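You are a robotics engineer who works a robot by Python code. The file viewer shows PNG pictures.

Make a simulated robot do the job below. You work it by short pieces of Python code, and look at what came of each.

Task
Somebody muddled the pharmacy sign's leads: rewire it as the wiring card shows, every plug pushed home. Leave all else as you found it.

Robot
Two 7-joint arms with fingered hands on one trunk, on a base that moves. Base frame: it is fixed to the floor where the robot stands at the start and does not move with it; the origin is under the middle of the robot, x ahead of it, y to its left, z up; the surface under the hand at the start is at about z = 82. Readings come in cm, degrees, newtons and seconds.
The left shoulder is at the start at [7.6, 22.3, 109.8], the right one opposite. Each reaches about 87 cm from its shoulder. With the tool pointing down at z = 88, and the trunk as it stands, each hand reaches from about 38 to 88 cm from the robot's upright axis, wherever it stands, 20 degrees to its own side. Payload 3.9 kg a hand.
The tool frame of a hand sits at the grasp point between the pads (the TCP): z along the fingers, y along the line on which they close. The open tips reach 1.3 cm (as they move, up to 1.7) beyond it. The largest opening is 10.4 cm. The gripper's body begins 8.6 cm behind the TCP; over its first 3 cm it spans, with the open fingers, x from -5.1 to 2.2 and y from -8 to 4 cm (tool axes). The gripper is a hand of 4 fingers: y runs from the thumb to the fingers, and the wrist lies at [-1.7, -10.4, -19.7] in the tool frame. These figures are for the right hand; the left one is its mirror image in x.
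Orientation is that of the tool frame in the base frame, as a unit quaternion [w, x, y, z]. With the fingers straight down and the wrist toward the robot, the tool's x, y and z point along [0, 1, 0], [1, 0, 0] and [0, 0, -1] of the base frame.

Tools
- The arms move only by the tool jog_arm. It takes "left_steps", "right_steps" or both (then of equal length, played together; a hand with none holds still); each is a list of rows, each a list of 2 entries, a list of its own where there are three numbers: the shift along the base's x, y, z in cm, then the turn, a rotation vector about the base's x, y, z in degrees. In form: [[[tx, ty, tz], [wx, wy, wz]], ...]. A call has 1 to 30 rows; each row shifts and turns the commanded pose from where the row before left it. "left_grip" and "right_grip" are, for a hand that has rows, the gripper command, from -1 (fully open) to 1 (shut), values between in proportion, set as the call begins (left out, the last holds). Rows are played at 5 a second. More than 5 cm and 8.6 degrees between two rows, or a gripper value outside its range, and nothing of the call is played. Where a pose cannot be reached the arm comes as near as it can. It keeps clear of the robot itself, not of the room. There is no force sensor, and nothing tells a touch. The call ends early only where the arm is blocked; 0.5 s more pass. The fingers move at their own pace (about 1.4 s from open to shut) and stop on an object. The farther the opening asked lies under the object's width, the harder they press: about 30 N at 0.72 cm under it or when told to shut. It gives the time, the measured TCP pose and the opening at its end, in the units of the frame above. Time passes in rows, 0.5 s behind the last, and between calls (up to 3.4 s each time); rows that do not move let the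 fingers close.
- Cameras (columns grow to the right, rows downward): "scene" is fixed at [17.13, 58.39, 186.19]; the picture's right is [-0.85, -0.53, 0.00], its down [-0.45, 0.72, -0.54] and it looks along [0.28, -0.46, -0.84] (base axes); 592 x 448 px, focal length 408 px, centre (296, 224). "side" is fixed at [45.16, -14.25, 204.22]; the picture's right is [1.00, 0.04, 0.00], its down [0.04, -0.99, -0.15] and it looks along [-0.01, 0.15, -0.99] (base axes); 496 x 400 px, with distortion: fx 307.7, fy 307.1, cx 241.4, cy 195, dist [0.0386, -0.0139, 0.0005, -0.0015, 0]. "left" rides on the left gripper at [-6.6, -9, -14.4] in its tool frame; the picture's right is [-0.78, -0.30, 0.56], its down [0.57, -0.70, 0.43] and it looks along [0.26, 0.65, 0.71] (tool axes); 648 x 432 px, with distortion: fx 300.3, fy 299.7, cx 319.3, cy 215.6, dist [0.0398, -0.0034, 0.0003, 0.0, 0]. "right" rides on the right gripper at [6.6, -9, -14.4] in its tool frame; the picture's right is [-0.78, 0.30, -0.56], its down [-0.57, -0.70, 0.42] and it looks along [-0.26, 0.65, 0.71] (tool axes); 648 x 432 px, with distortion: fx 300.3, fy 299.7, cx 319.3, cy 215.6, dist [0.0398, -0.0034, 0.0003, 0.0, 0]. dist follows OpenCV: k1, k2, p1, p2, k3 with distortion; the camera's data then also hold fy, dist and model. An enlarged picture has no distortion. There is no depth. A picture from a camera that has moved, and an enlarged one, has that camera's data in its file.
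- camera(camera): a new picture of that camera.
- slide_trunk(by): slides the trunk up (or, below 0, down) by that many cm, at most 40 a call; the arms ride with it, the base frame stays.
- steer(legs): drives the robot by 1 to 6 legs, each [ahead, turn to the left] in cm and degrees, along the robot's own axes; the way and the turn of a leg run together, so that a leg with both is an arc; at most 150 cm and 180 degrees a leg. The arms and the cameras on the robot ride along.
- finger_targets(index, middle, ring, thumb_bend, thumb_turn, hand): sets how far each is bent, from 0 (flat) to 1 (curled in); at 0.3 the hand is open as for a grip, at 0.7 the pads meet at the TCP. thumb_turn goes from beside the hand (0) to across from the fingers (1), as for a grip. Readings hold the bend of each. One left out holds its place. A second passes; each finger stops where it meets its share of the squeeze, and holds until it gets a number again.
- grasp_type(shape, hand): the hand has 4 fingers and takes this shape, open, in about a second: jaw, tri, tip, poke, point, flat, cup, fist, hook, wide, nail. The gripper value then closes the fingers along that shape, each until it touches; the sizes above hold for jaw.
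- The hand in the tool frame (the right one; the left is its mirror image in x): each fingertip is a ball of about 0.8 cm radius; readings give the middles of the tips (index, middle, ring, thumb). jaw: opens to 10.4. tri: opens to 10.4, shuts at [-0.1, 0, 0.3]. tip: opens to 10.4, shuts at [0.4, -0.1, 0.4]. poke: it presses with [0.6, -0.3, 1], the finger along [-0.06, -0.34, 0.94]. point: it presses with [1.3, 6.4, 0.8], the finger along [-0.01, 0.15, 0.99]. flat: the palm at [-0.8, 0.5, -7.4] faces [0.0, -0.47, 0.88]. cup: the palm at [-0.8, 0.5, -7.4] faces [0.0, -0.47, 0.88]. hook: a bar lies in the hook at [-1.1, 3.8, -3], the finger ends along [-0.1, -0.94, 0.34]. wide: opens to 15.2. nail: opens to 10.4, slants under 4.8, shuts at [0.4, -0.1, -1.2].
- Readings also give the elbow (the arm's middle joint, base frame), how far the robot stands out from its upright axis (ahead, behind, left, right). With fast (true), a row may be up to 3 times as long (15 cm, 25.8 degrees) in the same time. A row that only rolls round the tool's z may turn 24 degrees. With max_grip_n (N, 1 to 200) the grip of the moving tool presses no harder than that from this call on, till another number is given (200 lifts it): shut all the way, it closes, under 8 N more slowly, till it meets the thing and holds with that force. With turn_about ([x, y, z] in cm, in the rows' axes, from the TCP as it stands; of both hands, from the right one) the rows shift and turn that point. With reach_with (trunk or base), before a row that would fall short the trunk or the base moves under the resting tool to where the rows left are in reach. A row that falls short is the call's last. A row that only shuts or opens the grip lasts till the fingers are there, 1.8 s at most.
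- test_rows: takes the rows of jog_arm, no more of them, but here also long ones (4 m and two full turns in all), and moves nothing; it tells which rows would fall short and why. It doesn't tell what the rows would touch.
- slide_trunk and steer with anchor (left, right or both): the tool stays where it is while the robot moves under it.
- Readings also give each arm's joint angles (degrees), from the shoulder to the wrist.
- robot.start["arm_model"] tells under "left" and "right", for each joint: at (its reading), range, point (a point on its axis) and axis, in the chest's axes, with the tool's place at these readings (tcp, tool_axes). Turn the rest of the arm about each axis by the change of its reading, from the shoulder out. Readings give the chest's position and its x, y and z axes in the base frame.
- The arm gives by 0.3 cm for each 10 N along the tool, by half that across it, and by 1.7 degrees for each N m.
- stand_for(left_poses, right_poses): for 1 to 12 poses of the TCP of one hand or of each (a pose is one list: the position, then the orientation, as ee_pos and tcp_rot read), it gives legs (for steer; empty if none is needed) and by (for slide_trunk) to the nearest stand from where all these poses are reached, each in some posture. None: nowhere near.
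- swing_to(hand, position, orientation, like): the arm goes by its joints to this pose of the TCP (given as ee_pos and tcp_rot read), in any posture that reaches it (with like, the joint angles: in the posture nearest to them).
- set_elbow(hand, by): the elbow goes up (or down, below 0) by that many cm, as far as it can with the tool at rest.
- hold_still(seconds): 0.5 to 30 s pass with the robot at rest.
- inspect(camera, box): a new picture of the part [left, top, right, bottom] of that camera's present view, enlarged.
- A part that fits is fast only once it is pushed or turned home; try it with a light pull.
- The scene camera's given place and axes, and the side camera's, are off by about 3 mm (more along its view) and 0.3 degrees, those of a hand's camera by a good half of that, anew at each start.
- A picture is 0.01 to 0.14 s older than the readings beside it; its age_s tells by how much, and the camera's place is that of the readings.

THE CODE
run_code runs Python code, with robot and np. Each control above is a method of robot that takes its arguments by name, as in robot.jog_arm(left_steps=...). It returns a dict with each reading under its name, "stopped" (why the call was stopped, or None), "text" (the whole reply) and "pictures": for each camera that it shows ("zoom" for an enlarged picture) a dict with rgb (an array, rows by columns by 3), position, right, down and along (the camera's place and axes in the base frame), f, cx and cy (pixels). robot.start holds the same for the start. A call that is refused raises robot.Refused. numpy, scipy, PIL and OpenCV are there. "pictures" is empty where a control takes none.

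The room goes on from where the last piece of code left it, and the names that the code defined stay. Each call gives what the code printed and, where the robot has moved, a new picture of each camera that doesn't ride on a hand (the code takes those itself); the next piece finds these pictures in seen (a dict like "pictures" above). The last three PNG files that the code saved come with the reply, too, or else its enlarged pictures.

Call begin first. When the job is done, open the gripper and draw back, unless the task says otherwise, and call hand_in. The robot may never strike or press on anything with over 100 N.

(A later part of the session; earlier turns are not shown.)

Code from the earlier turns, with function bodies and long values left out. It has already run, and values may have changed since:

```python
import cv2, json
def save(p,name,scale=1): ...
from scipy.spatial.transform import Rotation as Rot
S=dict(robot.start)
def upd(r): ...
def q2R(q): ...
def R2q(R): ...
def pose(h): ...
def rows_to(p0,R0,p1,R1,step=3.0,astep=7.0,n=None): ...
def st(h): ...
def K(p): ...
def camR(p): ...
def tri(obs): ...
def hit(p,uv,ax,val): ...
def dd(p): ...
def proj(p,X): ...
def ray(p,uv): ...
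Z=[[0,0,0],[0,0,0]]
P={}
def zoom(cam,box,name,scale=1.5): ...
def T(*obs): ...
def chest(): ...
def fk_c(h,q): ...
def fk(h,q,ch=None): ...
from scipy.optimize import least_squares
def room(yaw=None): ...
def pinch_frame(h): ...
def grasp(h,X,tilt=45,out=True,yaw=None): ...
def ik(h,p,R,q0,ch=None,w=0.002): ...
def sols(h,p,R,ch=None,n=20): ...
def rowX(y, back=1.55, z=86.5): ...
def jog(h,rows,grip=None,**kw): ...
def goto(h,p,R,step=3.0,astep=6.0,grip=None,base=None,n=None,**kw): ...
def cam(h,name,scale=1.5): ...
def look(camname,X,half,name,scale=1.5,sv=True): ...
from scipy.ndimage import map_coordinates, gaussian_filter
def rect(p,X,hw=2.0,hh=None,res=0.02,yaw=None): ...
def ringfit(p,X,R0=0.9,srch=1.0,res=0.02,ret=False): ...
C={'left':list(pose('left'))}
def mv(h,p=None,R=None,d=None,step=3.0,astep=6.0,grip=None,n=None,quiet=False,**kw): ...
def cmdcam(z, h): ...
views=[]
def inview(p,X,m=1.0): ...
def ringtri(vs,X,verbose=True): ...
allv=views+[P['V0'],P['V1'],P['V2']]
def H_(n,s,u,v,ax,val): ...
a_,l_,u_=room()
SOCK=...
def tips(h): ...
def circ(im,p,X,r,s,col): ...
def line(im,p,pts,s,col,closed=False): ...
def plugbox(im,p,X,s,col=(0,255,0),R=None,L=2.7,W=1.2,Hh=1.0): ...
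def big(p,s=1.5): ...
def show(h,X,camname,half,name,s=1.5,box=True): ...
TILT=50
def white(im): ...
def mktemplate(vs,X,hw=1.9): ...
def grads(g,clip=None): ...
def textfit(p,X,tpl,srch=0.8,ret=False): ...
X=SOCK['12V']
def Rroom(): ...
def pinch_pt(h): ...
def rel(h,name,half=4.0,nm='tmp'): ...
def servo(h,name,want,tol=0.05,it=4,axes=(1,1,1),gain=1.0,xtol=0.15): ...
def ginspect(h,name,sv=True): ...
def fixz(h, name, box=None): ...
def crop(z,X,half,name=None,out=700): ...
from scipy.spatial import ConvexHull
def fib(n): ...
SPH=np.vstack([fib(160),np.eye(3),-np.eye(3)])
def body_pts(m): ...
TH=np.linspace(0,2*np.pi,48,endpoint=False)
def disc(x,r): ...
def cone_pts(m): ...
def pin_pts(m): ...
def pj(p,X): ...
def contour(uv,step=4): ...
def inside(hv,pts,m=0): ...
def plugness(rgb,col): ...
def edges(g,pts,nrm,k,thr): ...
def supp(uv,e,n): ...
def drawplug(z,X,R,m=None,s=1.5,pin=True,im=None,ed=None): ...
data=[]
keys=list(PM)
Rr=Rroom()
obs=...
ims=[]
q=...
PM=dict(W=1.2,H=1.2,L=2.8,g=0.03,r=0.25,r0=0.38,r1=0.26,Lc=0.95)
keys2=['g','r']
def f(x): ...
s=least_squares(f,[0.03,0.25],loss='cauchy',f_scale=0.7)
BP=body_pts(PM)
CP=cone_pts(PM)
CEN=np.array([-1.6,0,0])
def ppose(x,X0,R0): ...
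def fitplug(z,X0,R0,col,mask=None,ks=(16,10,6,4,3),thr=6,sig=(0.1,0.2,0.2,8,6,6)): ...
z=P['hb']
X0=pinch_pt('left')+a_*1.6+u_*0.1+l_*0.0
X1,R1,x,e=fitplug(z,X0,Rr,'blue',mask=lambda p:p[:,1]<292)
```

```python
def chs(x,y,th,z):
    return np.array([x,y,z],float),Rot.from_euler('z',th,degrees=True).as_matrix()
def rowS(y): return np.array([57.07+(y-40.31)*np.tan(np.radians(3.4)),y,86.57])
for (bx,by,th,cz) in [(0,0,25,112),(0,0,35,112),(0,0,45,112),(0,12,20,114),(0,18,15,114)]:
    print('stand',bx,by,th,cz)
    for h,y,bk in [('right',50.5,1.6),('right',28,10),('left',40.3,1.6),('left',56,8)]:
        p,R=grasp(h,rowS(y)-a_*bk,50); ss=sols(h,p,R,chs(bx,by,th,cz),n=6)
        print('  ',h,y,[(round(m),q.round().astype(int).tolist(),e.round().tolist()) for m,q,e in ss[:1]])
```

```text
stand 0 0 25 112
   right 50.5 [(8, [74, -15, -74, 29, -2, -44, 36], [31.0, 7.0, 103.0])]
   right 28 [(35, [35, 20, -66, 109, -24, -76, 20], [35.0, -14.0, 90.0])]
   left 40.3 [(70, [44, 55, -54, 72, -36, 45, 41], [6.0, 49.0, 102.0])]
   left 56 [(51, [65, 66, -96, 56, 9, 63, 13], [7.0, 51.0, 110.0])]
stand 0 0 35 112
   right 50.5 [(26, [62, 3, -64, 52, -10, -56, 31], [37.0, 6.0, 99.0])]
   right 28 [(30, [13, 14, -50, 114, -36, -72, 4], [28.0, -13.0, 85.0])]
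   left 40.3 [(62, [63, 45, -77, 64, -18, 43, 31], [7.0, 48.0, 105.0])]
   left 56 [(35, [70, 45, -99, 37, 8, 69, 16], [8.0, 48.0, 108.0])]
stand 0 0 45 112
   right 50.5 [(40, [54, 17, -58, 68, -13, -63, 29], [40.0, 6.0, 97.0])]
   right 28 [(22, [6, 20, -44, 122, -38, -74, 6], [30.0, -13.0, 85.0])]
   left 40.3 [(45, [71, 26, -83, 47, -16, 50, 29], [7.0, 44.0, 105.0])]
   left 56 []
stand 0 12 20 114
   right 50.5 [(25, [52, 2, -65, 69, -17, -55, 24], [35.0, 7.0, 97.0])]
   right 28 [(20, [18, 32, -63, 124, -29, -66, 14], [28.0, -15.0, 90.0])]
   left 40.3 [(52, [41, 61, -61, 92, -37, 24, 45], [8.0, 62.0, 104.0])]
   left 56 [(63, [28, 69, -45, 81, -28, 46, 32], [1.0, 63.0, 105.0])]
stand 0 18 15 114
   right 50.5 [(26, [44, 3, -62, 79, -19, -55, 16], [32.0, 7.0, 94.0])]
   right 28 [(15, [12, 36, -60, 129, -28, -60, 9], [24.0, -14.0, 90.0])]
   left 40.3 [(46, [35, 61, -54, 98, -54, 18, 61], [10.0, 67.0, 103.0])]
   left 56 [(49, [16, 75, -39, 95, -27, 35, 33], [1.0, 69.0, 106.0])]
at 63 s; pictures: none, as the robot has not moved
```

```python
def inhand(h,X,R):
    p,Rh=pose(h);return Rh.T@(X-p),Rh.T@R
HELD={'left':inhand('left',X1,R1)}
mv('left',d=np.array([-3,2,4.]),step=1.5)
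r=upd(robot.steer(legs=[[0,17]],anchor='left'));st('left');st('right');print(S['robot x, y, heading'],S['stands out'])
cam('left','a')
```

```text
mv left at [50.29 52.69 90.84] err [-0.06 -0.06 -0.03] ang [-0.18  0.21  0.01] elb [7.53, 43.07, 97.68] j [  -4.   43.   37.   90.  101.  -83. -116.] w 0.63
left [50.62, 52.39, 90.91] [0.077, 0.902, 0.093, 0.415] w 0.76 j [19.8, 38.5, 13.8, 81.8, 94.8, -81.6, -116.3] elb [7.14, 44.05, 97.82] t 67.6
right [47.75, 6.68, 116.06] [0.0, 0.593, 0.805, 0.003] w 10.37 j [79.6, 62.5, -39.4, 115.0, -107.1, 101.1, -117.4] elb [41.25, -29.86, 123.53] t 67.6
[0.18, 0.11, 16.9] [65.6, 24.4, 56.5, 48.1]
at 68 s; pictures: scene, side, a.png
```

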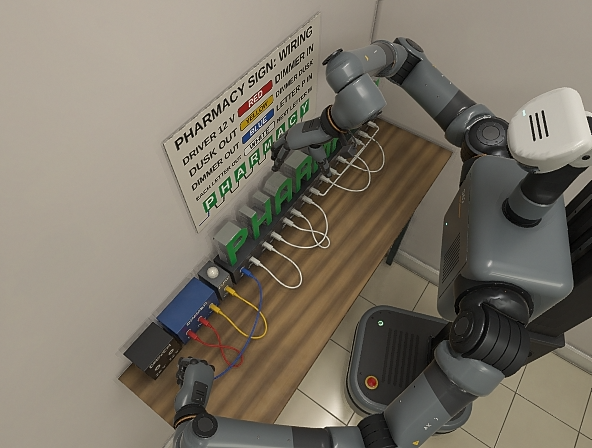

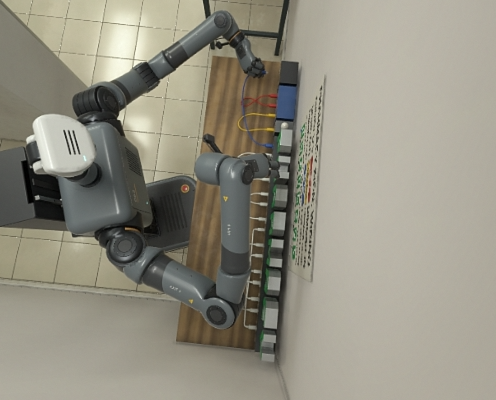

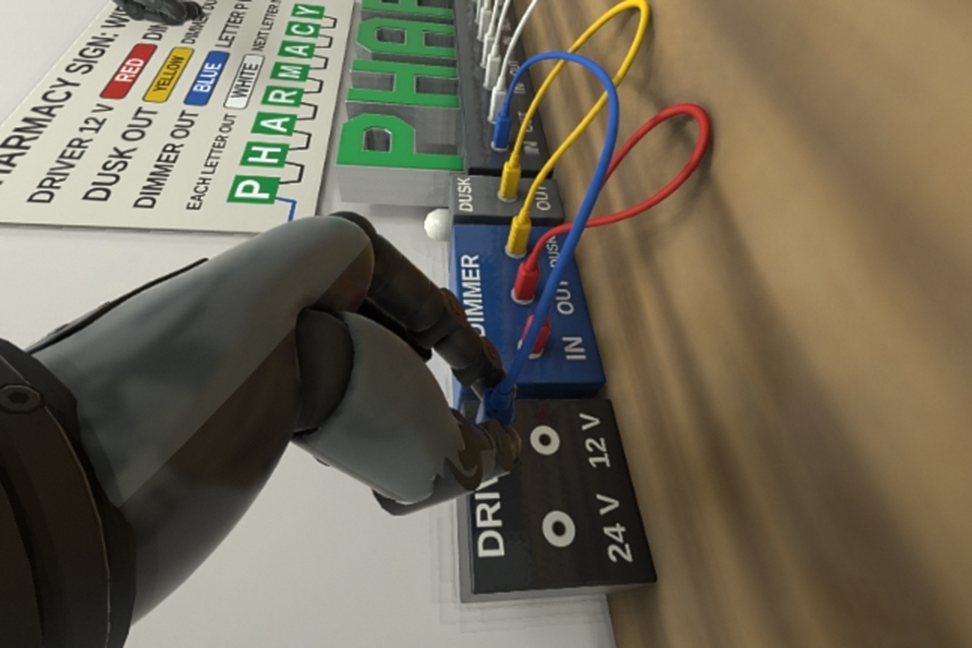

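```python
C['left']=list(pose('left'));C['right']=list(pose('right'))
def handpts(h):
    s=1 if h=='right' else -1
    pts=[[s*x,y,z] for x in(-5.1,2.5) for y in(-6.9,4.5) for z in(-12.9,-3)]+[[s*1,4,1.2],[0,-4,1.2],[s*8.6,-10,-15.5],[s*8.6,-8,-13]]
    return np.array(pts,float)
def clear(h,q,ch=None):
    p,R,pts,_=fk(h,q,ch);hp=p+handpts(h)@R.T
    sph=[(x,0) for x in hp]+[(pts[3],7),(pts[5],6),((pts[3]+pts[5])/2,5.5),((pts[3]+pts[1])/2,6)]
    wall=min(7.0-(x-rowS(0))@a_-r for x,r in sph)
    side=min((x-np.array([8,-51.9,0]))@l_-r for x,r in sph)
    def tb(x,r):
        da=(x-rowS(0))@a_
        d_table=np.hypot(max(0,-29-da),max(0,x[2]-82))
        d_sign=np.hypot(max(0,1.5-da),max(0,x[2]-100.5))
        return min(d_table,d_sign)-r
    return np.array([wall,side,min(tb(x,r) for x,r in sph)])
def pathclear(h,q0,q1,ch=None):
    return np.min([clear(h,np.array(q0)+(np.array(q1)-q0)*t,ch) for t in np.linspace(0,1,25)],0)
q0=np.array(S['right_joint angles']);print(clear('right',q0))
for Xp in [[45,8,108],[44,12,104]]:
    p,R=grasp('right',Xp,50)
    for m,q,e in sols('right',p,R,n=16): print(Xp,round(m),q.round(),e,pathclear('right',q0,q))
    print(robot.test_rows(right_steps=rows_to(*pose('right'),p,R,3,6))['text'])
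```

```text
[ 8.23 16.98 15.34]
[45, 8, 108] 1 [ -33.  146.   63.  140. -131.   50. -125.] [ 28.35 -30.15 139.64] [-1.33  1.54 12.39]
right hand would fall short: row 13 (row 13: joint 4 at its end (1 is at the shoulder); short by 0.7 cm and 6.0 degrees; the last pose is in reach with the trunk moved by -5.0 cm; with reach_with the robot looks for a place from which the rows are in reach)
right fingertips at the last pose, as now bent (base frame): [[45.8, 13.9, 108.7], [47.3, 13.3, 110.3], [48.4, 12.6, 112.4], [43.8, 2.2, 107.2]]
[44, 12, 104] 6 [ -9. -15. -52. 138. -35. -75. -47.] [  8.46 -10.32  90.42] [ 8.23 16.98  1.46]
[44, 12, 104] 5 [-12. -18. -53. 138. -36. -74. -50.] [ 7.09 -9.32 91.04] [ 8.23 16.98  1.4 ]
[44, 12, 104] 4 [  6.   3. -51. 140. -27. -82. -28.] [ 17.98 -16.89  89.04] [ 8.23 16.98  1.27]
[44, 12, 104] 4 [  7.   3. -51. 140. -27. -82. -28.] [ 18.12 -16.98  89.06] [ 8.23 16.98  1.26]
[44, 12, 104] 1 [ 24.  27. -55. 143. -16. -87.  -3.] [ 29.8  -24.36  94.  ] [ 8.23 16.98  5.  ]
[44, 12, 104] 1 [ 24.  27. -55. 143. -16. -87.  -3.] [ 29.81 -24.37  94.  ] [ 8.23 16.98  5.  ]
[44, 12, 104] 1 [ 24.  27. -55. 143. -16. -87.  -3.] [ 29.8  -24.36  94.  ] [ 8.23 16.98  5.  ]
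[44, 12, 104] 1 [  57.   54.  -47.  143. -156.   85. -163.] [ 41.   -29.47 112.17] [ 7.81 16.98  8.77]
[44, 12, 104] 1 [ 24.  27. -55. 143. -16. -87.  -3.] [ 29.8  -24.36  94.  ] [ 8.23 16.98  5.  ]
every row is in reach
right fingertips at the last pose, as now bent (base frame): [[44.8, 18.0, 104.7], [46.2, 17.3, 106.3], [47.4, 16.6, 108.3], [42.7, 6.3, 103.1]]
at 68 s; pictures: scene, side
```

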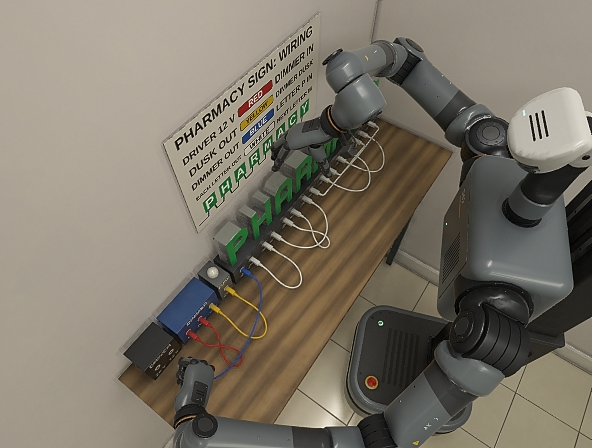

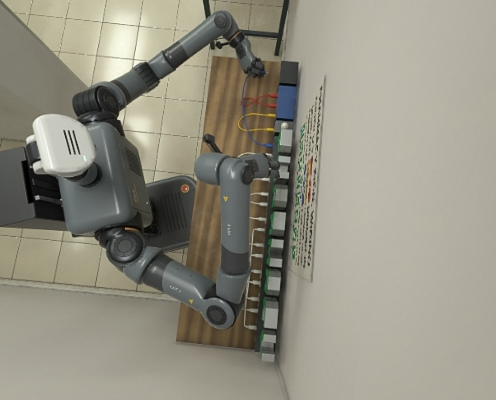

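```python
r=upd(robot.grasp_type(shape='tip',hand='right'));r=jog('right',[Z],grip=0.55);print(S['right_width'],S['right_fingertips'])
q0=np.array(S['right_joint angles'])
p,R=grasp('right',[46,24,102],50)
for seed in [[35,20,-66,109,-24,-76,20],[50,35,-75,115,-10,-76,30],[60,45,-80,115,-5,-76,40]]:
    q,e=ik('right',p,R,seed);print(q.round(),e,fk('right',q)[2][3],pathclear('right',q0,q))
    print(np.array([fk('right',q0+(q-q0)*t)[0] for t in np.linspace(0,1,7)]).round().tolist())
```

```text
2.05 [[0.84, 1.2, 0.36], [-1.09, -0.44, -4.7], [-2.97, -0.74, -5.51], [-0.03, -1.55, 0.22]]
[ 42.  16. -63. 120. -13. -84.   9.] 0.0003055212292782479 [ 34.83 -15.8   97.54] [ 8.19 16.97  7.99]
[[48.0, 7.0, 116.0], [37.0, 20.0, 115.0], [29.0, 27.0, 123.0], [31.0, 29.0, 132.0], [41.0, 29.0, 131.0], [49.0, 27.0, 119.0], [46.0, 24.0, 103.0]]
[ 57.  27. -72. 122.  -4. -85.  26.] 0.00023614567103921944 [ 40.4  -17.51 104.73] [ 8.19 16.97  7.99]
[[48.0, 7.0, 116.0], [37.0, 20.0, 116.0], [28.0, 26.0, 123.0], [31.0, 29.0, 131.0], [40.0, 30.0, 130.0], [47.0, 29.0, 118.0], [46.0, 24.0, 103.0]]
[ 67.  32. -79. 124.   2. -84.  36.] 0.0002543784208052525 [ 42.64 -17.85 109.93] [ 8.19 16.97  8.62]
[[48.0, 7.0, 116.0], [36.0, 19.0, 116.0], [28.0, 26.0, 123.0], [30.0, 29.0, 130.0], [39.0, 31.0, 129.0], [46.0, 30.0, 117.0], [46.0, 24.0, 103.0]]
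at 71 s; pictures: scene, side
```

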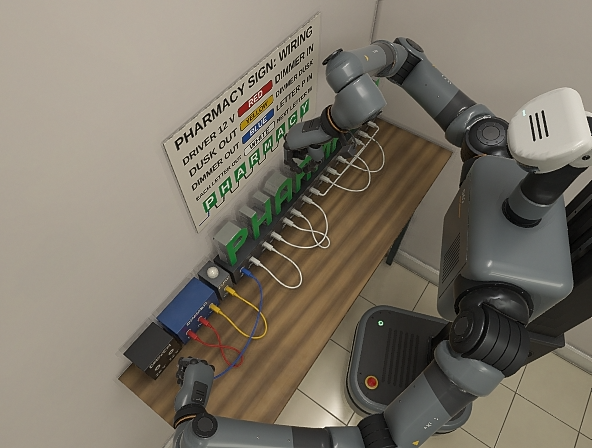

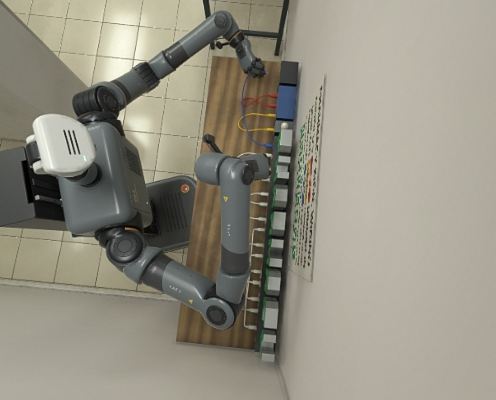

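```python
p,R=grasp('right',[44,26,110],50)
q,e=ik('right',p,R,[60,30,-72,125,-4,-85,26]);print(q.round(),e,fk('right',q)[2][3],pathclear('right',q0,q))
try:
    r=upd(robot.swing_to(hand='right',position=p.tolist(),orientation=R2q(R),like=q.tolist()))
    C['right']=[p,R]
except robot.Refused as ex: print('refused',ex)
st('right');st('left');print(S['right_fingertips'])
```

```text
[ 67.  22. -65. 123.   7. -94.  23.] 0.00029041266605190274 [ 41.74 -12.83 108.9 ] [ 8.19 16.97  9.02]
right [44.02, 25.89, 110.61] [0.421, 0.147, 0.894, 0.05] w 2.24 j [74.1, 26.5, -70.6, 123.6, 12.0, -92.2, 31.2] elb [42.75, -13.82, 113.52] t 75.1
left [50.64, 52.39, 90.86] [0.077, 0.902, 0.094, 0.415] w 0.69 j [19.7, 38.3, 13.8, 81.5, 94.7, -81.5, -116.7] elb [7.13, 43.85, 98.45] t 75.1
[[0.79, 1.82, 0.42], [-1.21, -0.36, -4.59], [-2.96, -0.7, -5.42], [-0.04, -1.9, 0.29]]
at 75 s; pictures: scene, side
```

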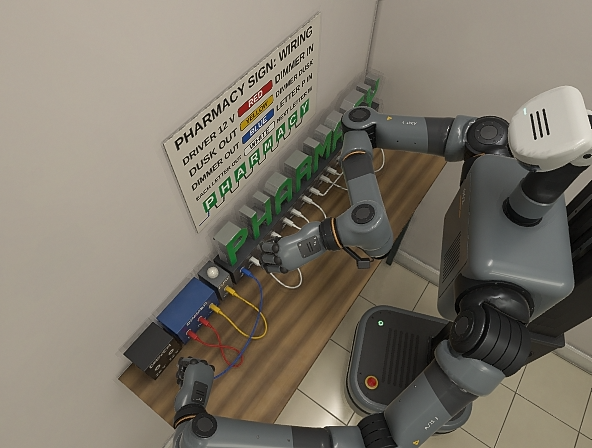

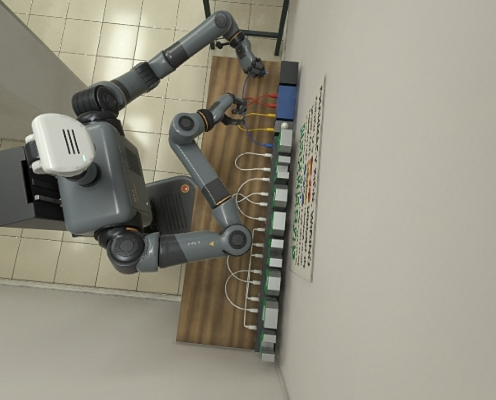

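```python
mv('right',d=[2,2,-8])
r=upd(robot.steer(legs=[[0,18]],anchor='both'));st('left');st('right');print(S['robot x, y, heading'],S['stands out'])
r=upd(robot.slide_trunk(by=-5,anchor='both'));st('left');st('right');print(S['chest position'])
C['left']=list(pose('left'));C['right']=list(pose('right'))
print(clear('right',S['right_joint angles']))
cam('right','a')
```

```text
mv right at [ 46.07  28.02 102.63] err [0.06 0.03 0.12] ang [-0.1  -0.15 -0.12] elb [41.97, -13.96, 110.58] j [ 70.  25. -79. 115.   3. -84.  36.] w 2.24
left [50.62, 52.43, 90.92] [0.079, 0.901, 0.095, 0.417] w 0.72 j [44.4, 24.4, -3.4, 61.1, 89.6, -81.4, -122.7] elb [7.45, 42.92, 101.52] t 79.7
right [45.98, 28.09, 102.75] [0.419, 0.144, 0.895, 0.053] w 2.24 j [60.4, 45.9, -74.5, 130.1, 1.1, -92.4, 39.1] elb [47.58, -11.45, 110.5] t 79.7
[0.17, -0.07, 35.0] [73.8, 23.8, 37.6, 42.8]
left [50.56, 52.45, 90.97] [0.078, 0.901, 0.095, 0.417] w 0.72 j [45.5, 26.3, -2.7, 66.8, 90.1, -83.1, -116.0] elb [7.28, 43.64, 97.57] t 81.2
right [45.94, 28.1, 102.66] [0.419, 0.144, 0.895, 0.054] w 2.24 j [64.5, 46.3, -68.6, 132.4, 8.7, -95.8, 35.8] elb [47.88, -10.53, 107.42] t 81.2
[0.13, 0.08, 112.68]
[ 5.88 35.65  3.  ]
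at 81 s; pictures: scene, side, a.png
```

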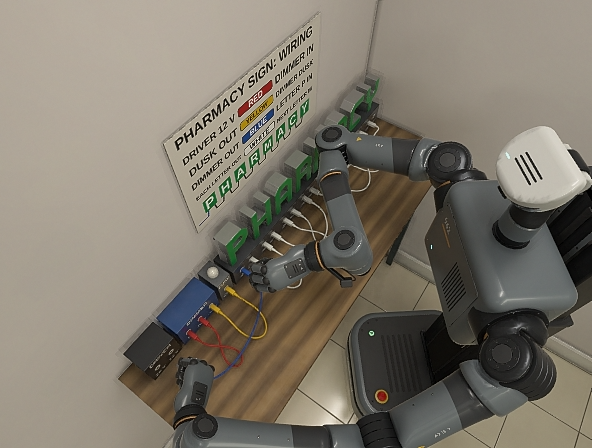

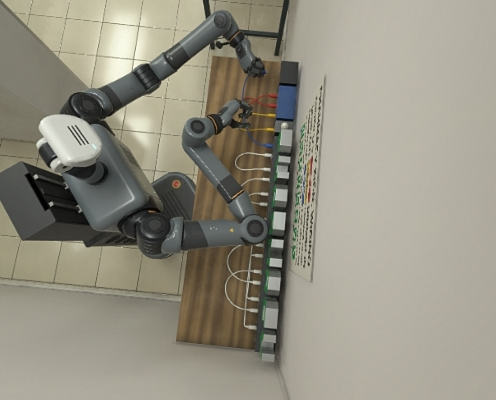

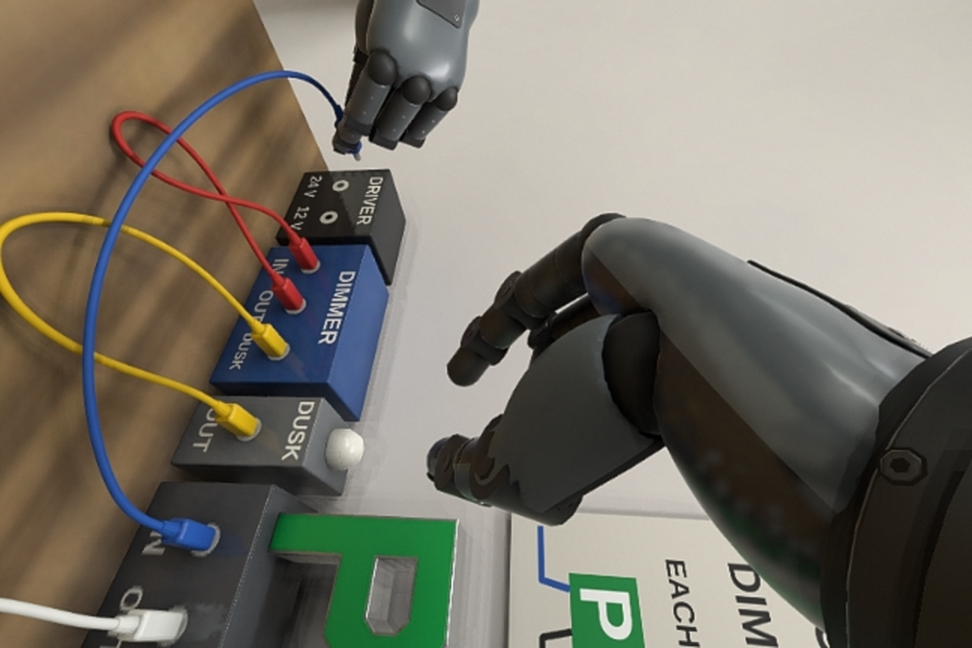

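```python
def at(h,Xp,tilt=None,out=True,**kw):
    p,R=grasp(h,Xp,tilt or TILT,out);r=mv(h,p,R,**kw);print('   clear',clear(h,S[h+'_joint angles']));return r
at('left',[48,54,86.5],step=1.5)
at('right',[47,34,99],step=2)
at('right',[49,40,96],step=2)
cam('right','a')
```

```text
mv left at [48.11 53.92 86.92] err [ 0.1  -0.09 -0.09] ang [0.19 0.13 0.06] elb [5.5, 43.58, 96.2] j [  41.   27.   -2.   66.   91.  -84. -121.] w 0.72
   clear [15.07 78.6   3.21]
 mv right at [46.95 33.94 99.58] err [-0.06 -0.05  0.07] ang [-0.27  0.14 -0.19] elb [47.03, -6.32, 106.01] j [ 66.  37. -73. 118.   6. -91.  37.] w 2.24
   clear [ 7.31 37.77  3.47]
 mv right at [49.13 40.03 96.61] err [0.12 0.04 0.1 ] ang [-0.17  0.12 -0.14] elb [45.51, -2.14, 105.6] j [ 69.  29. -76. 102.   6. -83.  38.] w 2.24
   clear [ 8.9  39.82  4.62]
at 85 s; pictures: scene, side, a.png
```

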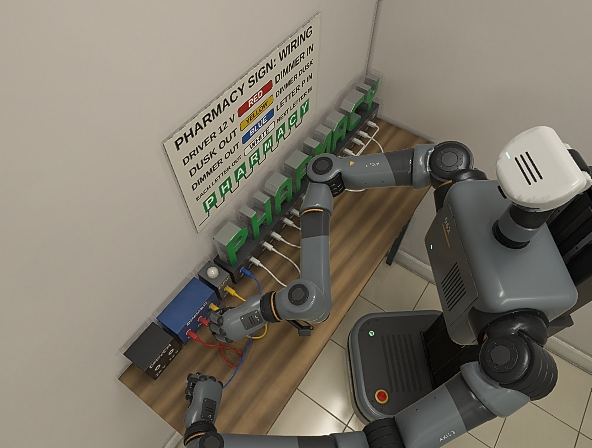

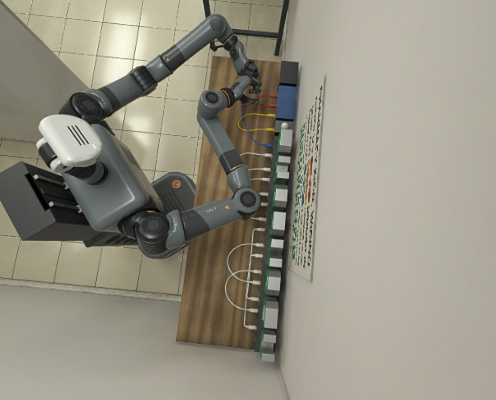

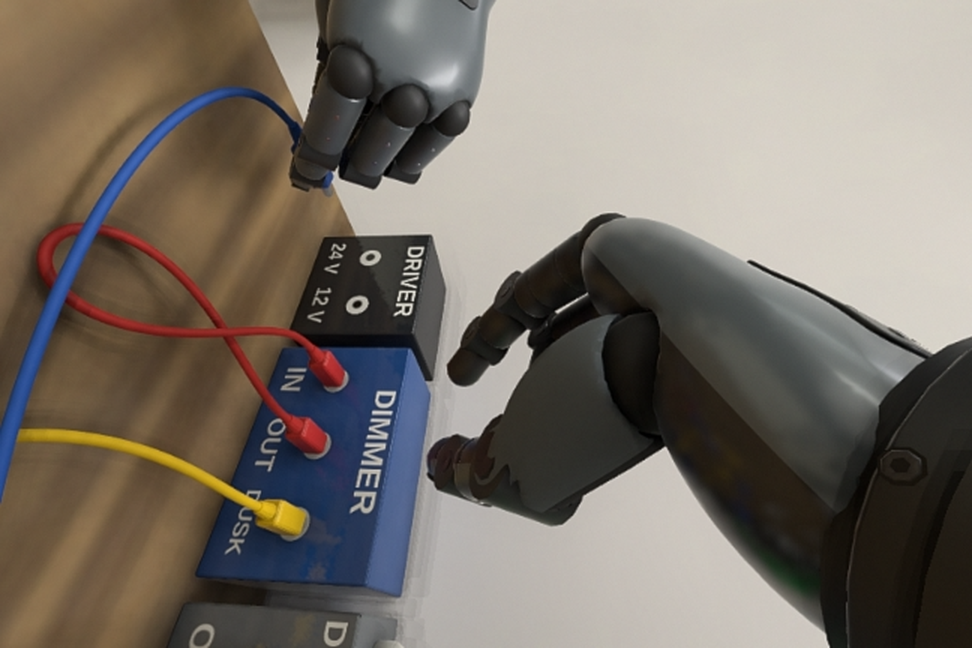

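```python
rv=[]
for Xp in [[49,40,96],[52,43,93.5],[52,37,92],[52,34,96],[53,40,91]]:
    at('right',Xp,step=2)
    rv.append(look('right',SOCK['dIN']-u_*1,8,'tmp',sv=False))
for nm in ['24V','12V','dIN','dOUT','dDUSK']: print(nm,SOCK[nm],ringtri(rv,SOCK[nm]))
show('right',SOCK['dOUT'],'right',5,'a')
```

```text
mv right at [49.13 40.04 96.61] err [0.12 0.05 0.1 ] ang [-0.22  0.12 -0.04] elb [45.51, -2.14, 105.6] j [ 69.  29. -76. 102.   6. -83.  38.] w 2.24
   clear [ 8.9  39.84  4.62]
 mv right at [52.12 42.95 93.9 ] err [ 0.11 -0.04 -0.11] ang [-0.22  0.12 -0.04] elb [44.74, -0.61, 104.81] j [ 69.  25. -77.  90.   4. -75.  39.] w 2.24
   clear [ 9.97 40.62  5.01]
 mv right at [52.02 36.76 92.34] err [ 0.01 -0.23 -0.17] ang [-0.01  0.09  0.06] elb [46.32, -5.98, 104.22] j [ 63.  35. -78. 104.   0. -78.  41.] w 2.24
   clear [ 7.91 37.81  3.09]
 mv right at [52.02 33.73 96.45] err [ 0.01 -0.26 -0.06] ang [-0.17  0.12 -0.14] elb [47.53, -8.7, 105.98] j [ 65.  42. -74. 113.   5. -81.  38.] w 2.24
   clear [ 6.7  36.6   2.89]
 mv right at [53.09 39.93 91.43] err [ 0.08 -0.06 -0.08] ang [-0.27  0.14 -0.19] elb [45.33, -3.66, 104.25] j [ 65.  30. -78.  96.   1. -74.  41.] w 2.24
   clear [ 8.99 39.14  4.01]
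    [([55.32, 86.54], 0.809, 90), ([55.33, 86.49], 0.807, 90), ([55.25, 86.56], 0.811, 90)]
24V [57.95 55.   86.57] (array([57.65, 54.95, 86.67]), [0.01, 0.01, 0.01])
    [([50.78, 86.39], 0.811, 90), ([50.69, 86.45], 0.81, 90), ([50.84, 86.54], 0.809, 90), ([50.86, 86.49], 0.809, 90), ([50.77, 86.56], 0.81, 90)]
12V [57.68 50.54 86.57] (array([57.23, 50.42, 86.69]), [0.07, 0.04, 0.02, 0.05, 0.02])
    [([44.8, 86.39], 0.814, 55), ([44.71, 86.45], 0.813, 55), ([44.87, 86.54], 0.814, 51), ([44.89, 86.48], 0.814, 52), ([44.8, 86.55], 0.812, 51)]
dIN [57.32 44.52 86.57] (array([56.85, 44.55, 86.7 ]), [0.06, 0.04, 0.02, 0.05, 0.02])
    [([40.6, 86.39], 0.816, 55), ([40.52, 86.44], 0.814, 57), ([40.68, 86.54], 0.814, 51), ([40.71, 86.48], 0.816, 54), ([40.62, 86.54], 0.813, 54)]
dOUT [57.07 40.31 86.57] (array([56.59, 40.45, 86.7 ]), [0.06, 0.03, 0.02, 0.05, 0.02])
    []
dDUSK [56.82 36.12 86.57] None
at 91 s; pictures: scene, side, a.png
```

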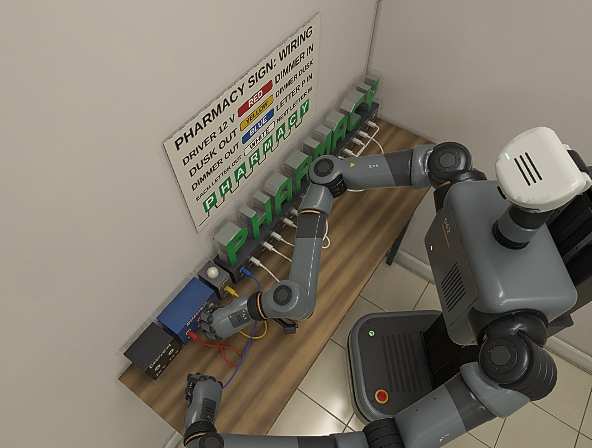

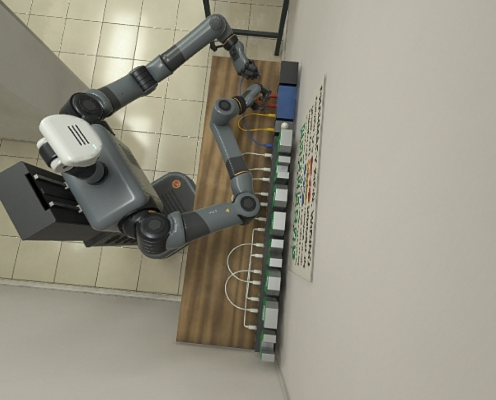

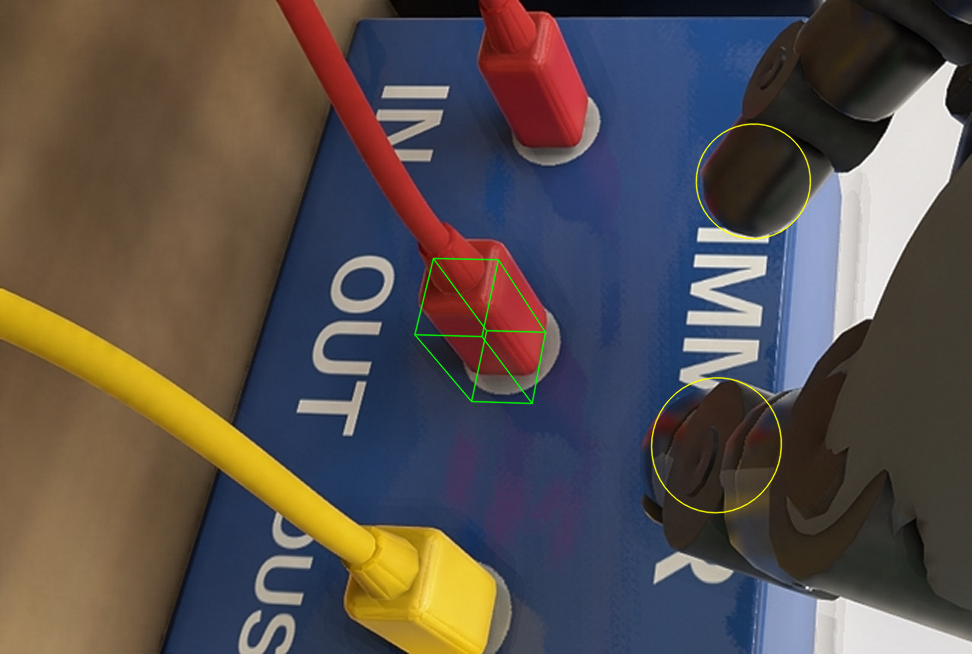

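```python
def onface(y,z=86.6): return np.array([56.85+(y-40.45)*np.tan(np.radians(3.4)),y,z])
for nm in list(SOCK):
    X=onface(SOCK[nm][1]+0.13)
    L=[ringfit(v,X,0.8,0.5) for v in allv if inview(v,X)];Rg=[ringfit(v,X,0.8,0.5) for v in rv if inview(v,X)]
    cl=np.mean([x[0] for x in L],0);cr=np.mean([x[0] for x in Rg],0) if Rg else cl
    print(nm,cl,cr,np.mean([x[1] for x in L]).round(3),np.mean([x[1] for x in Rg]).round(3) if Rg else None)
    SOCK[nm]=(cl+cr)/2
TPL={k:mktemplate(allv+rv,SOCK[k]) for k in SOCK}
def approach(h,name,back=1.6,dz=0.0,out=True,tilt=None):
    X=SOCK[name]
    at(h,X-a_*(back+0.3)+u_*2.2,tilt,out,step=1.5)
    r,sc,Xc=rel(h,name);print('  hover',r,round(sc,2))
    assert sc>0.3
    mv(h,d=Rroom()@(np.array([-back,0,dz+0.1])-r),step=0.7,quiet=True)
    return servo(h,name,[-back,0,dz],tol=0.08,gain=0.8)
approach('right','dOUT')
show('right',SOCK['dOUT'],'right',4,'a');show('right',SOCK['dOUT'],'side',5,'b')
```

```text
24V [57.72 55.11 86.67] [57.72 55.04 86.63] 0.802 0.799
12V [57.46 50.69 86.71] [57.45 50.6  86.59] 0.803 0.801
dIN [57.1  44.66 86.66] [57.1  44.69 86.59] 0.807 0.805
dOUT [56.85 40.42 86.67] [56.86 40.54 86.58] 0.808 0.806
dDUSK [56.6  36.23 86.66] [56.6  36.23 86.66] 0.81 None
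6 views
9 views
10 views
9 views
4 views
 mv right at [54.98 40.55 89.37] err [ 0.01 -0.03  0.03] ang [-0.07  0.11 -0.09] elb [45.39, -3.44, 103.5] j [ 65.  30. -80.  90.   0. -70.  42.] w 2.24
   clear [ 7.53 39.12  2.03]
  hover [-1.89 -0.03  2.48] 0.89
  servo dOUT rel [-1.48  0.05 -0.23] score 0.86
  servo dOUT rel [-1.57 -0.05  0.05] score 0.88
at 94 s; pictures: scene, side, a.png, b.png
```

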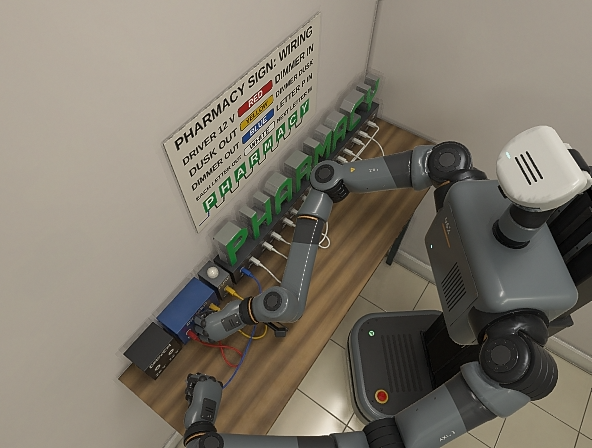

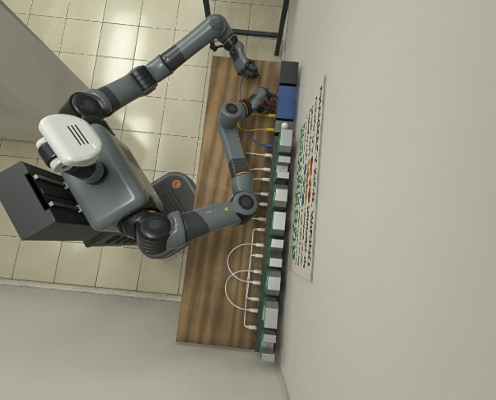

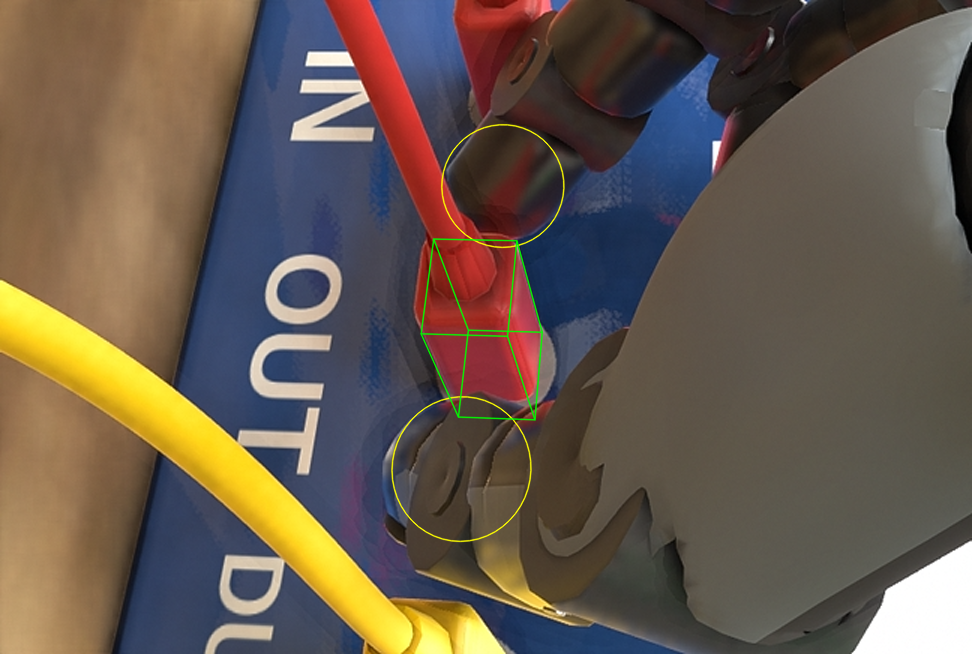

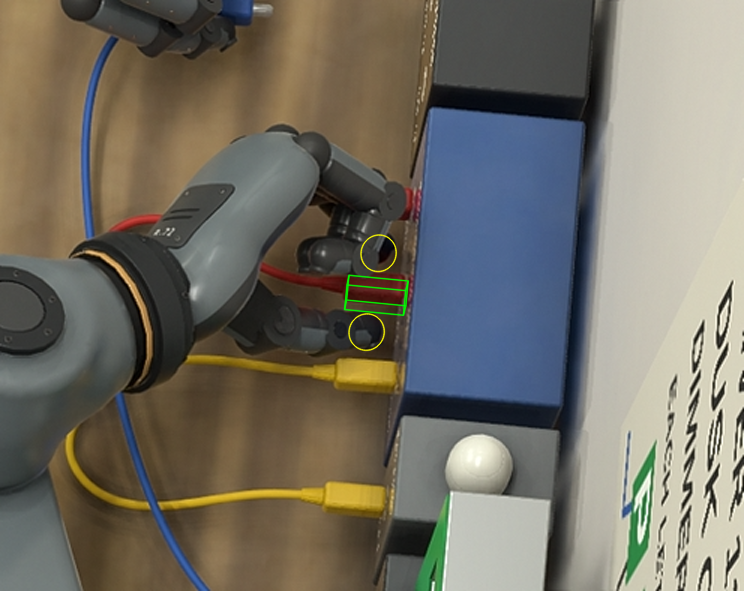

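```python
def heldfit(h,col,name='hb',X0=None,R0=None,draw=True):
    z=look(h,pinch_pt(h)-a_*0.6,1,name,sv=False)
    p,Rh=pose(h)
    if X0 is None:
        if HELD.get(h) is not None: X0=p+Rh@HELD[h][0];R0=Rh@HELD[h][1]
        else: X0=pinch_pt(h)+a_*1.6;R0=Rroom()
    lim=proj(z,X0+R0@np.array([-1.25,0,0]))[0][1]
    X1,R1,x,e=fitplug(z,X0,R0,col,mask=lambda q:q[:,1]<lim+45)
    ang=Rroom().T@Rot.from_matrix(R1@Rroom().T).as_rotvec(degrees=True)
    print('  held',h,'shift',x,'n',len(e),'roll/pitch/yaw',ang,'tip-pinch',Rroom().T@(X1+R1[:,0]*0.9-pinch_pt(h)))
    if draw: save(drawplug(z,X1,R1,ed=e),name+'.png')
    return X1,R1,len(e)
def pull(h,name,force=30):
    r=upd(robot.jog_arm(**{h+'_steps':[Z],h+'_grip':1.0},max_grip_n=force))
    print('  closed',S[h+'_width'],S[h+'_fingertips'][0],S[h+'_fingertips'][3],rel(h,name)[:2])
    mv(h,d=-a_*1.2,step=0.25,quiet=True);mv(h,d=-a_*1.3,step=0.45)
    print('  out',rel(h,name)[:2],S[h+'_width'])
    HELD[h]=None
pull('right','dOUT')
X1,R1,n=heldfit('right','red');HELD['right']=inhand('right',X1,R1)
z=look('side',X1,1,'t',sv=False);q=crop(z,X1+l_*0.5,4,'top');save(drawplug(q,X1,R1,s=1),'b.png')
```

```text
closed 0.68 [0.81, 0.84, 0.39] [-0.22, -0.99, 0.22] (array([-1.5 , -0.04,  0.17]), 0.8648867607116699)
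 mv right at [52.75 40.67 87.03] err [-0.01 -0.04 -0.11] ang [-0.22  0.12 -0.04] elb [44.28, -2.93, 102.1] j [ 63.  27. -81.  89.  -3. -71.  44.] w 0.48
  out (array([-4.12, -0.08,  0.01]), 0.9047478437423706) 0.48
  held right shift [ 0.03 -0.08  0.06 -2.98  0.05  0.13] n 57 roll/pitch/yaw [-2.98  0.05  0.13] tip-pinch [ 2.53 -0.08  0.06]
at 98 s; pictures: scene, side, hb.png, b.png
```

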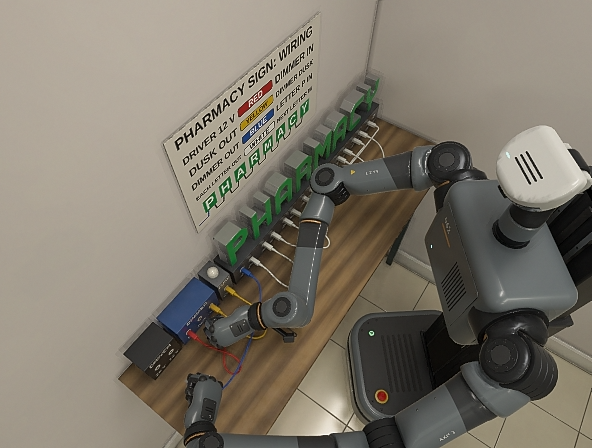

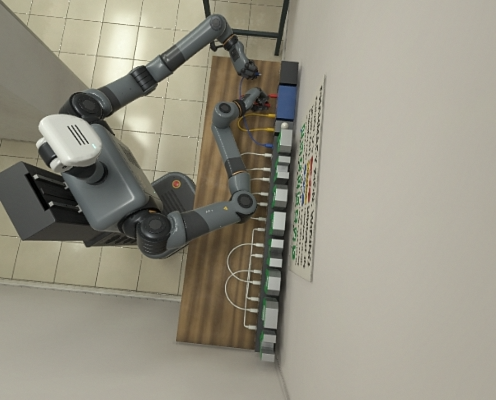

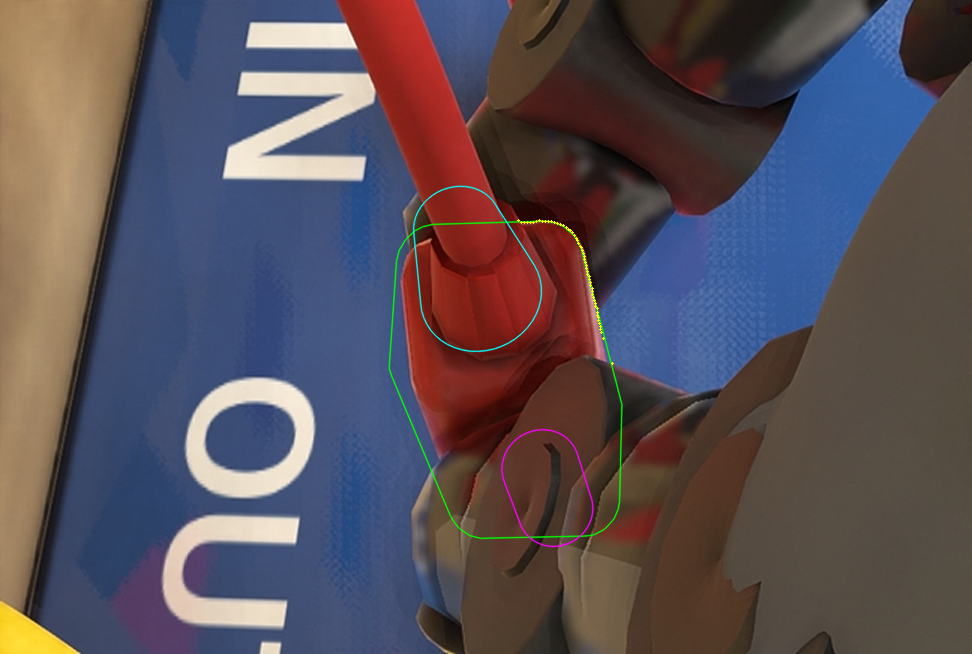

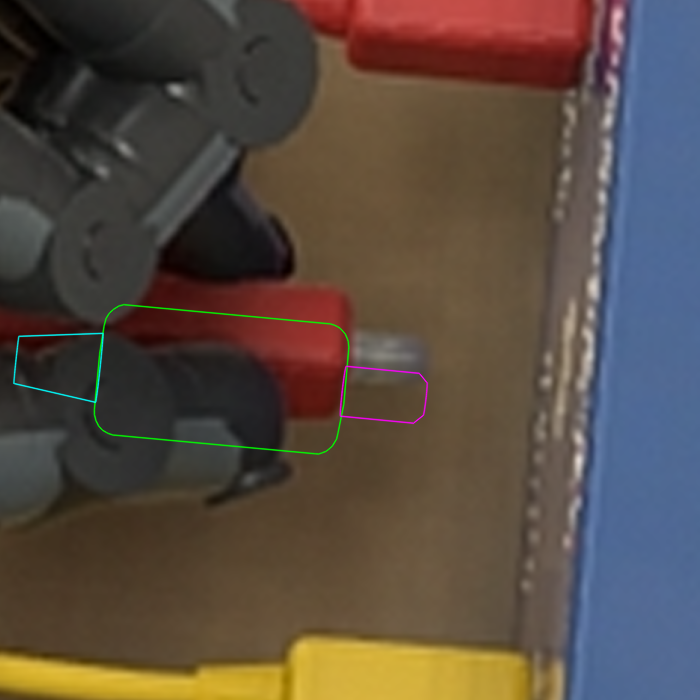

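```python
def fitmulti(vws,X0,R0,col,ks=(14,8,5,3),sig=(0.15,0.25,0.25,8,6,6),x0=None):
    # vws: list of (picture, plugness, mask(points,X,R), thr, kscale)
    x=np.zeros(6) if x0 is None else np.array(x0,float);sig=np.array(sig)
    for k in ks:
        X,R=ppose(x,X0,R0);E=[]
        for z,g,mask,thr,ksc in vws:
            ub=pj(z,X+BP@R.T);uc=pj(z,X+CP@R.T);pb,nb,hb=contour(ub,2*max(ksc,0.4));hc=uc[ConvexHull(uc).vertices]
            keep=~inside(hc,pb,6*ksc)&mask(z,pb,X,R)
            E.append(edges(g,pb[keep],nb[keep],max(2,k*ksc),thr))
        def f(x):
            X,R=ppose(x,X0,R0);o=[]
            for (z,g,mask,thr,ksc),(e,n) in zip(vws,E):
                r=supp(pj(z,X+BP@R.T),e,n);c=max(0.7,k/6)*max(ksc,0.6);o.append(r/c/(1+(r/c)**2)**0.25)
            return np.r_[np.concatenate(o),2*x/sig]
        x=least_squares(f,x,x_scale=sig,max_nfev=15).x
    X,R=ppose(x,X0,R0);out=[];score=0
    for (z,g,mask,thr,ksc),(e,n) in zip(vws,E):
        ok=abs(supp(pj(z,X+BP@R.T),e,n))<1.2;out.append(e[ok])
        v=lambda q:map_coordinates(g,[q[:,1],q[:,0]],order=1)
        score+=np.clip(v(e[ok]-2*n[ok])-v(e[ok]+2*n[ok]),0,50).sum()/50
    return X,R,x,out,score-0.5*((2*x/sig)**2).sum()
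def axial(z,pb,X,R):
    # position along the plug axis of picture points (top view)
    u=pj(z,np.array([X,X-R[:,0]]));d=u[1]-u[0];return -((pb-u[0])@d)/(d@d)
def shifted(z,d):
    q=dict(z);q['position']=np.array(z['position'],float)+d;return q
def sideoff(name,col):
    X=SOCK[name];z=look('side',X-a_*1.4,1,'t',sv=False);g=plugness(z['rgb'],col);best=None
    for dy in(-0.3,0.1,0.5,0.9):
        r=fitmulti([(z,g,lambda z,pb,X,R:axial(z,pb,X,R)<-0.3,4,0.3)],X+l_*dy,Rroom(),col,sig=(3,3,0.001,0.01,0.01,0.01))
        if best is None or r[4]>best[4]: best=r
    return X-best[0],best[4],len(best[3][0])
print(sideoff('dDUSK','yellow'),sideoff('dIN','red'))
```

```text
(array([-0.01, -0.36, -0.  ]), np.float64(95.71105203157025), 98) (array([-0.01, -0.36,  0.  ]), np.float64(85.52304583201447), 97)
at 98 s; pictures: 265_zoom.png, 267_zoom.png
```

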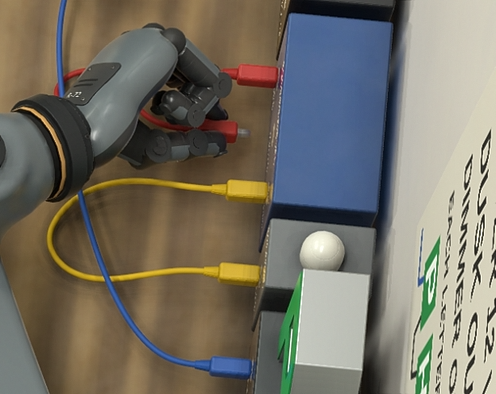

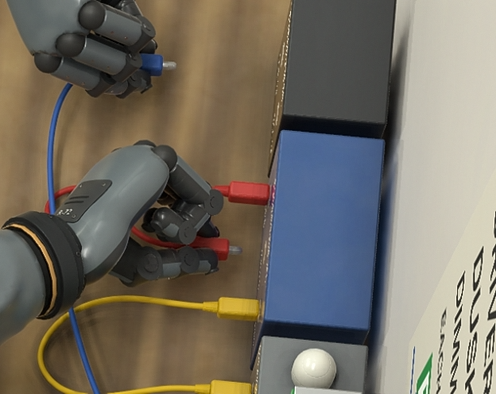

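```python
SOFF=lambda y: np.array([-0.01,-0.36,0])
def measure(h,col,name,multi=True,top=True,front=-0.75,draw='m'):
    zt=look(h,SOCK[name]-u_*1.2,4,'tmp',sv=False);Xc,sc=textfit(zt,SOCK[name],TPL[name]);d=SOCK[name]-Xc if sc>0.3 else np.zeros(3)
    p,Rh=pose(h);p=p+d
    if HELD.get(h) is not None: X0=p+Rh@HELD[h][0];R0=Rh@HELD[h][1]
    else: X0=pinch_pt(h)+d+a_*1.6;R0=Rroom()
    z=shifted(look(h,pinch_pt(h)-a_*0.6,1,'hb',sv=False),d)
    lim=pj(z,np.array([X0+R0@np.array([-1.25,0,0])]))[0][1]+30
    vws=[(z,plugness(z['rgb'],col),lambda z,pb,X,R:pb[:,1]<lim,6,1.0)]
    if top:
        zs=shifted(look('side',X0,1,'t',sv=False),SOFF(X0[1]))
        vws.append((zs,plugness(zs['rgb'],col),lambda z,pb,X,R:axial(z,pb,X,R)>front,4,0.3))
    starts=[np.zeros(6)]+([np.array([0,dy,dz,ro,0,0]) for dy,dz,ro in[(0,.15,0),(0,-.15,0),(.15,0,0),(-.15,0,0),(0,.1,-8),(0,-.1,8),(0,.1,8),(0,-.1,-8)]] if multi else [])
    rs=[fitmulti(vws,X0,R0,col,x0=s0) for s0 in starts];best=max(rs,key=lambda r:r[4]);X1,R1,x,es,score=best
    HELD[h]=(Rh.T@(X1-p),Rh.T@R1)
    ang=Rroom().T@Rot.from_matrix(R1@Rroom().T).as_rotvec(degrees=True);tip=Rroom().T@(X1+R1[:,0]*0.9-SOCK[name])
    print('  measure',h,'text',round(sc,2),'shift',x,'n',[len(e) for e in es],'scores',sorted([round(r[4]) for r in rs])[::-1],'\n     roll/pitch/yaw',ang,'tip-socket',tip,'tip-pinch',Rroom().T@(X1+R1[:,0]*0.9-pinch_pt(h)-d))
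    if draw:
        im=drawplug(z,X1,R1,ed=es[0])
        if top: im=np.hstack([im[:,150:820],drawplug(crop(zs,X1-a_*0.3,3.0,out=im.shape[0]),X1,R1,s=1)])
        save(im,draw+'.png')
    return tip,ang
HELD['right']=None
measure('right','red','dOUT')
```

```text
measure right text 0.9 shift [  0.02  -0.12   0.17 -12.53  -0.84   1.48] n [92, 51] scores [128, 127, 108, 95, 88, 87, 63, 62, 51] 
     roll/pitch/yaw [-12.53  -0.84   1.48] tip-socket [-1.6  -0.14  0.2 ] tip-pinch [ 2.52 -0.05  0.2 ]
at 98 s; pictures: m.png
```

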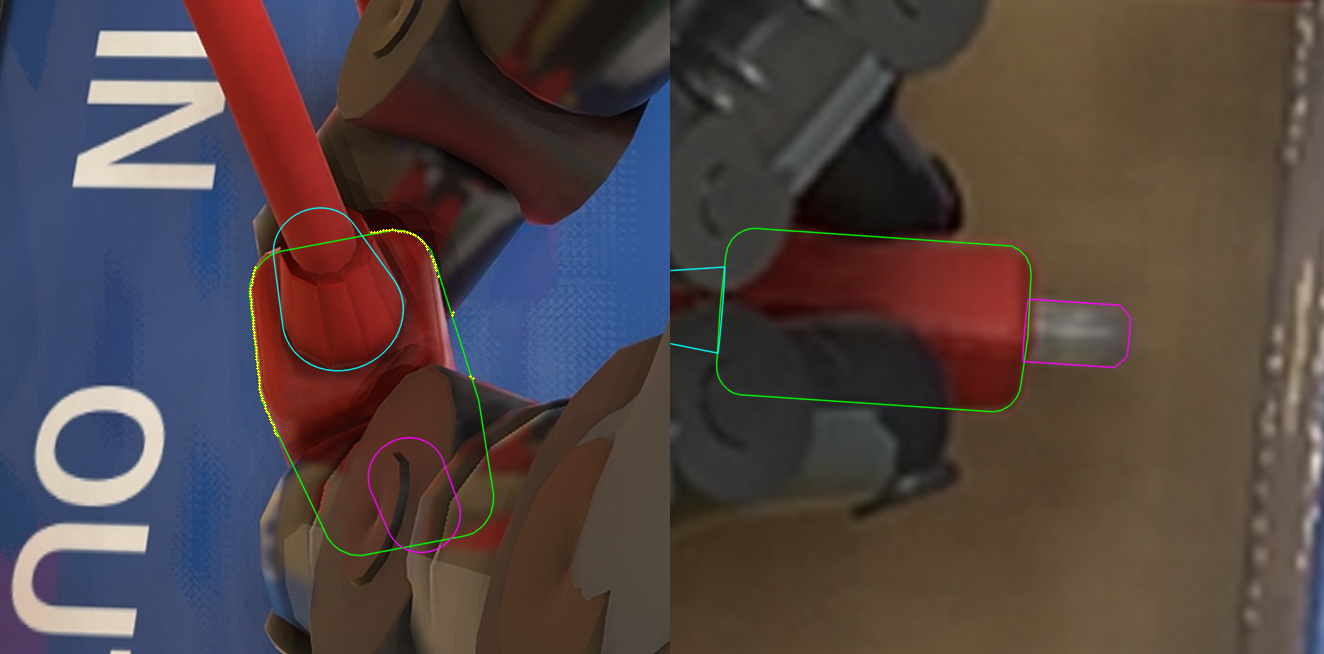

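```python
def plugness(rgb,col):
    f=rgb.astype(np.float32);r,g,b=f[...,0],f[...,1],f[...,2]
    v={'red':r-0.6*b-0.2*g,'blue':b-r+0.3*b,'white':np.minimum(np.minimum(r,g),b),'yellow':(r+g)/2-b}[col]
    return cv2.GaussianBlur(v,(0,0),0.8)
measure('right','red','dOUT')
```

```text
measure right text 0.89 shift [-0.01  0.08 -0.08 -0.05  4.96  5.09] n [133, 49] scores [169, 137, 136, 136, 134, 133, 127, 127, 88] 
     roll/pitch/yaw [-12.46   3.55   7.09] tip-socket [-1.64  0.16 -0.09] tip-pinch [ 2.48  0.25 -0.09]
at 98 s; pictures: m.png
```

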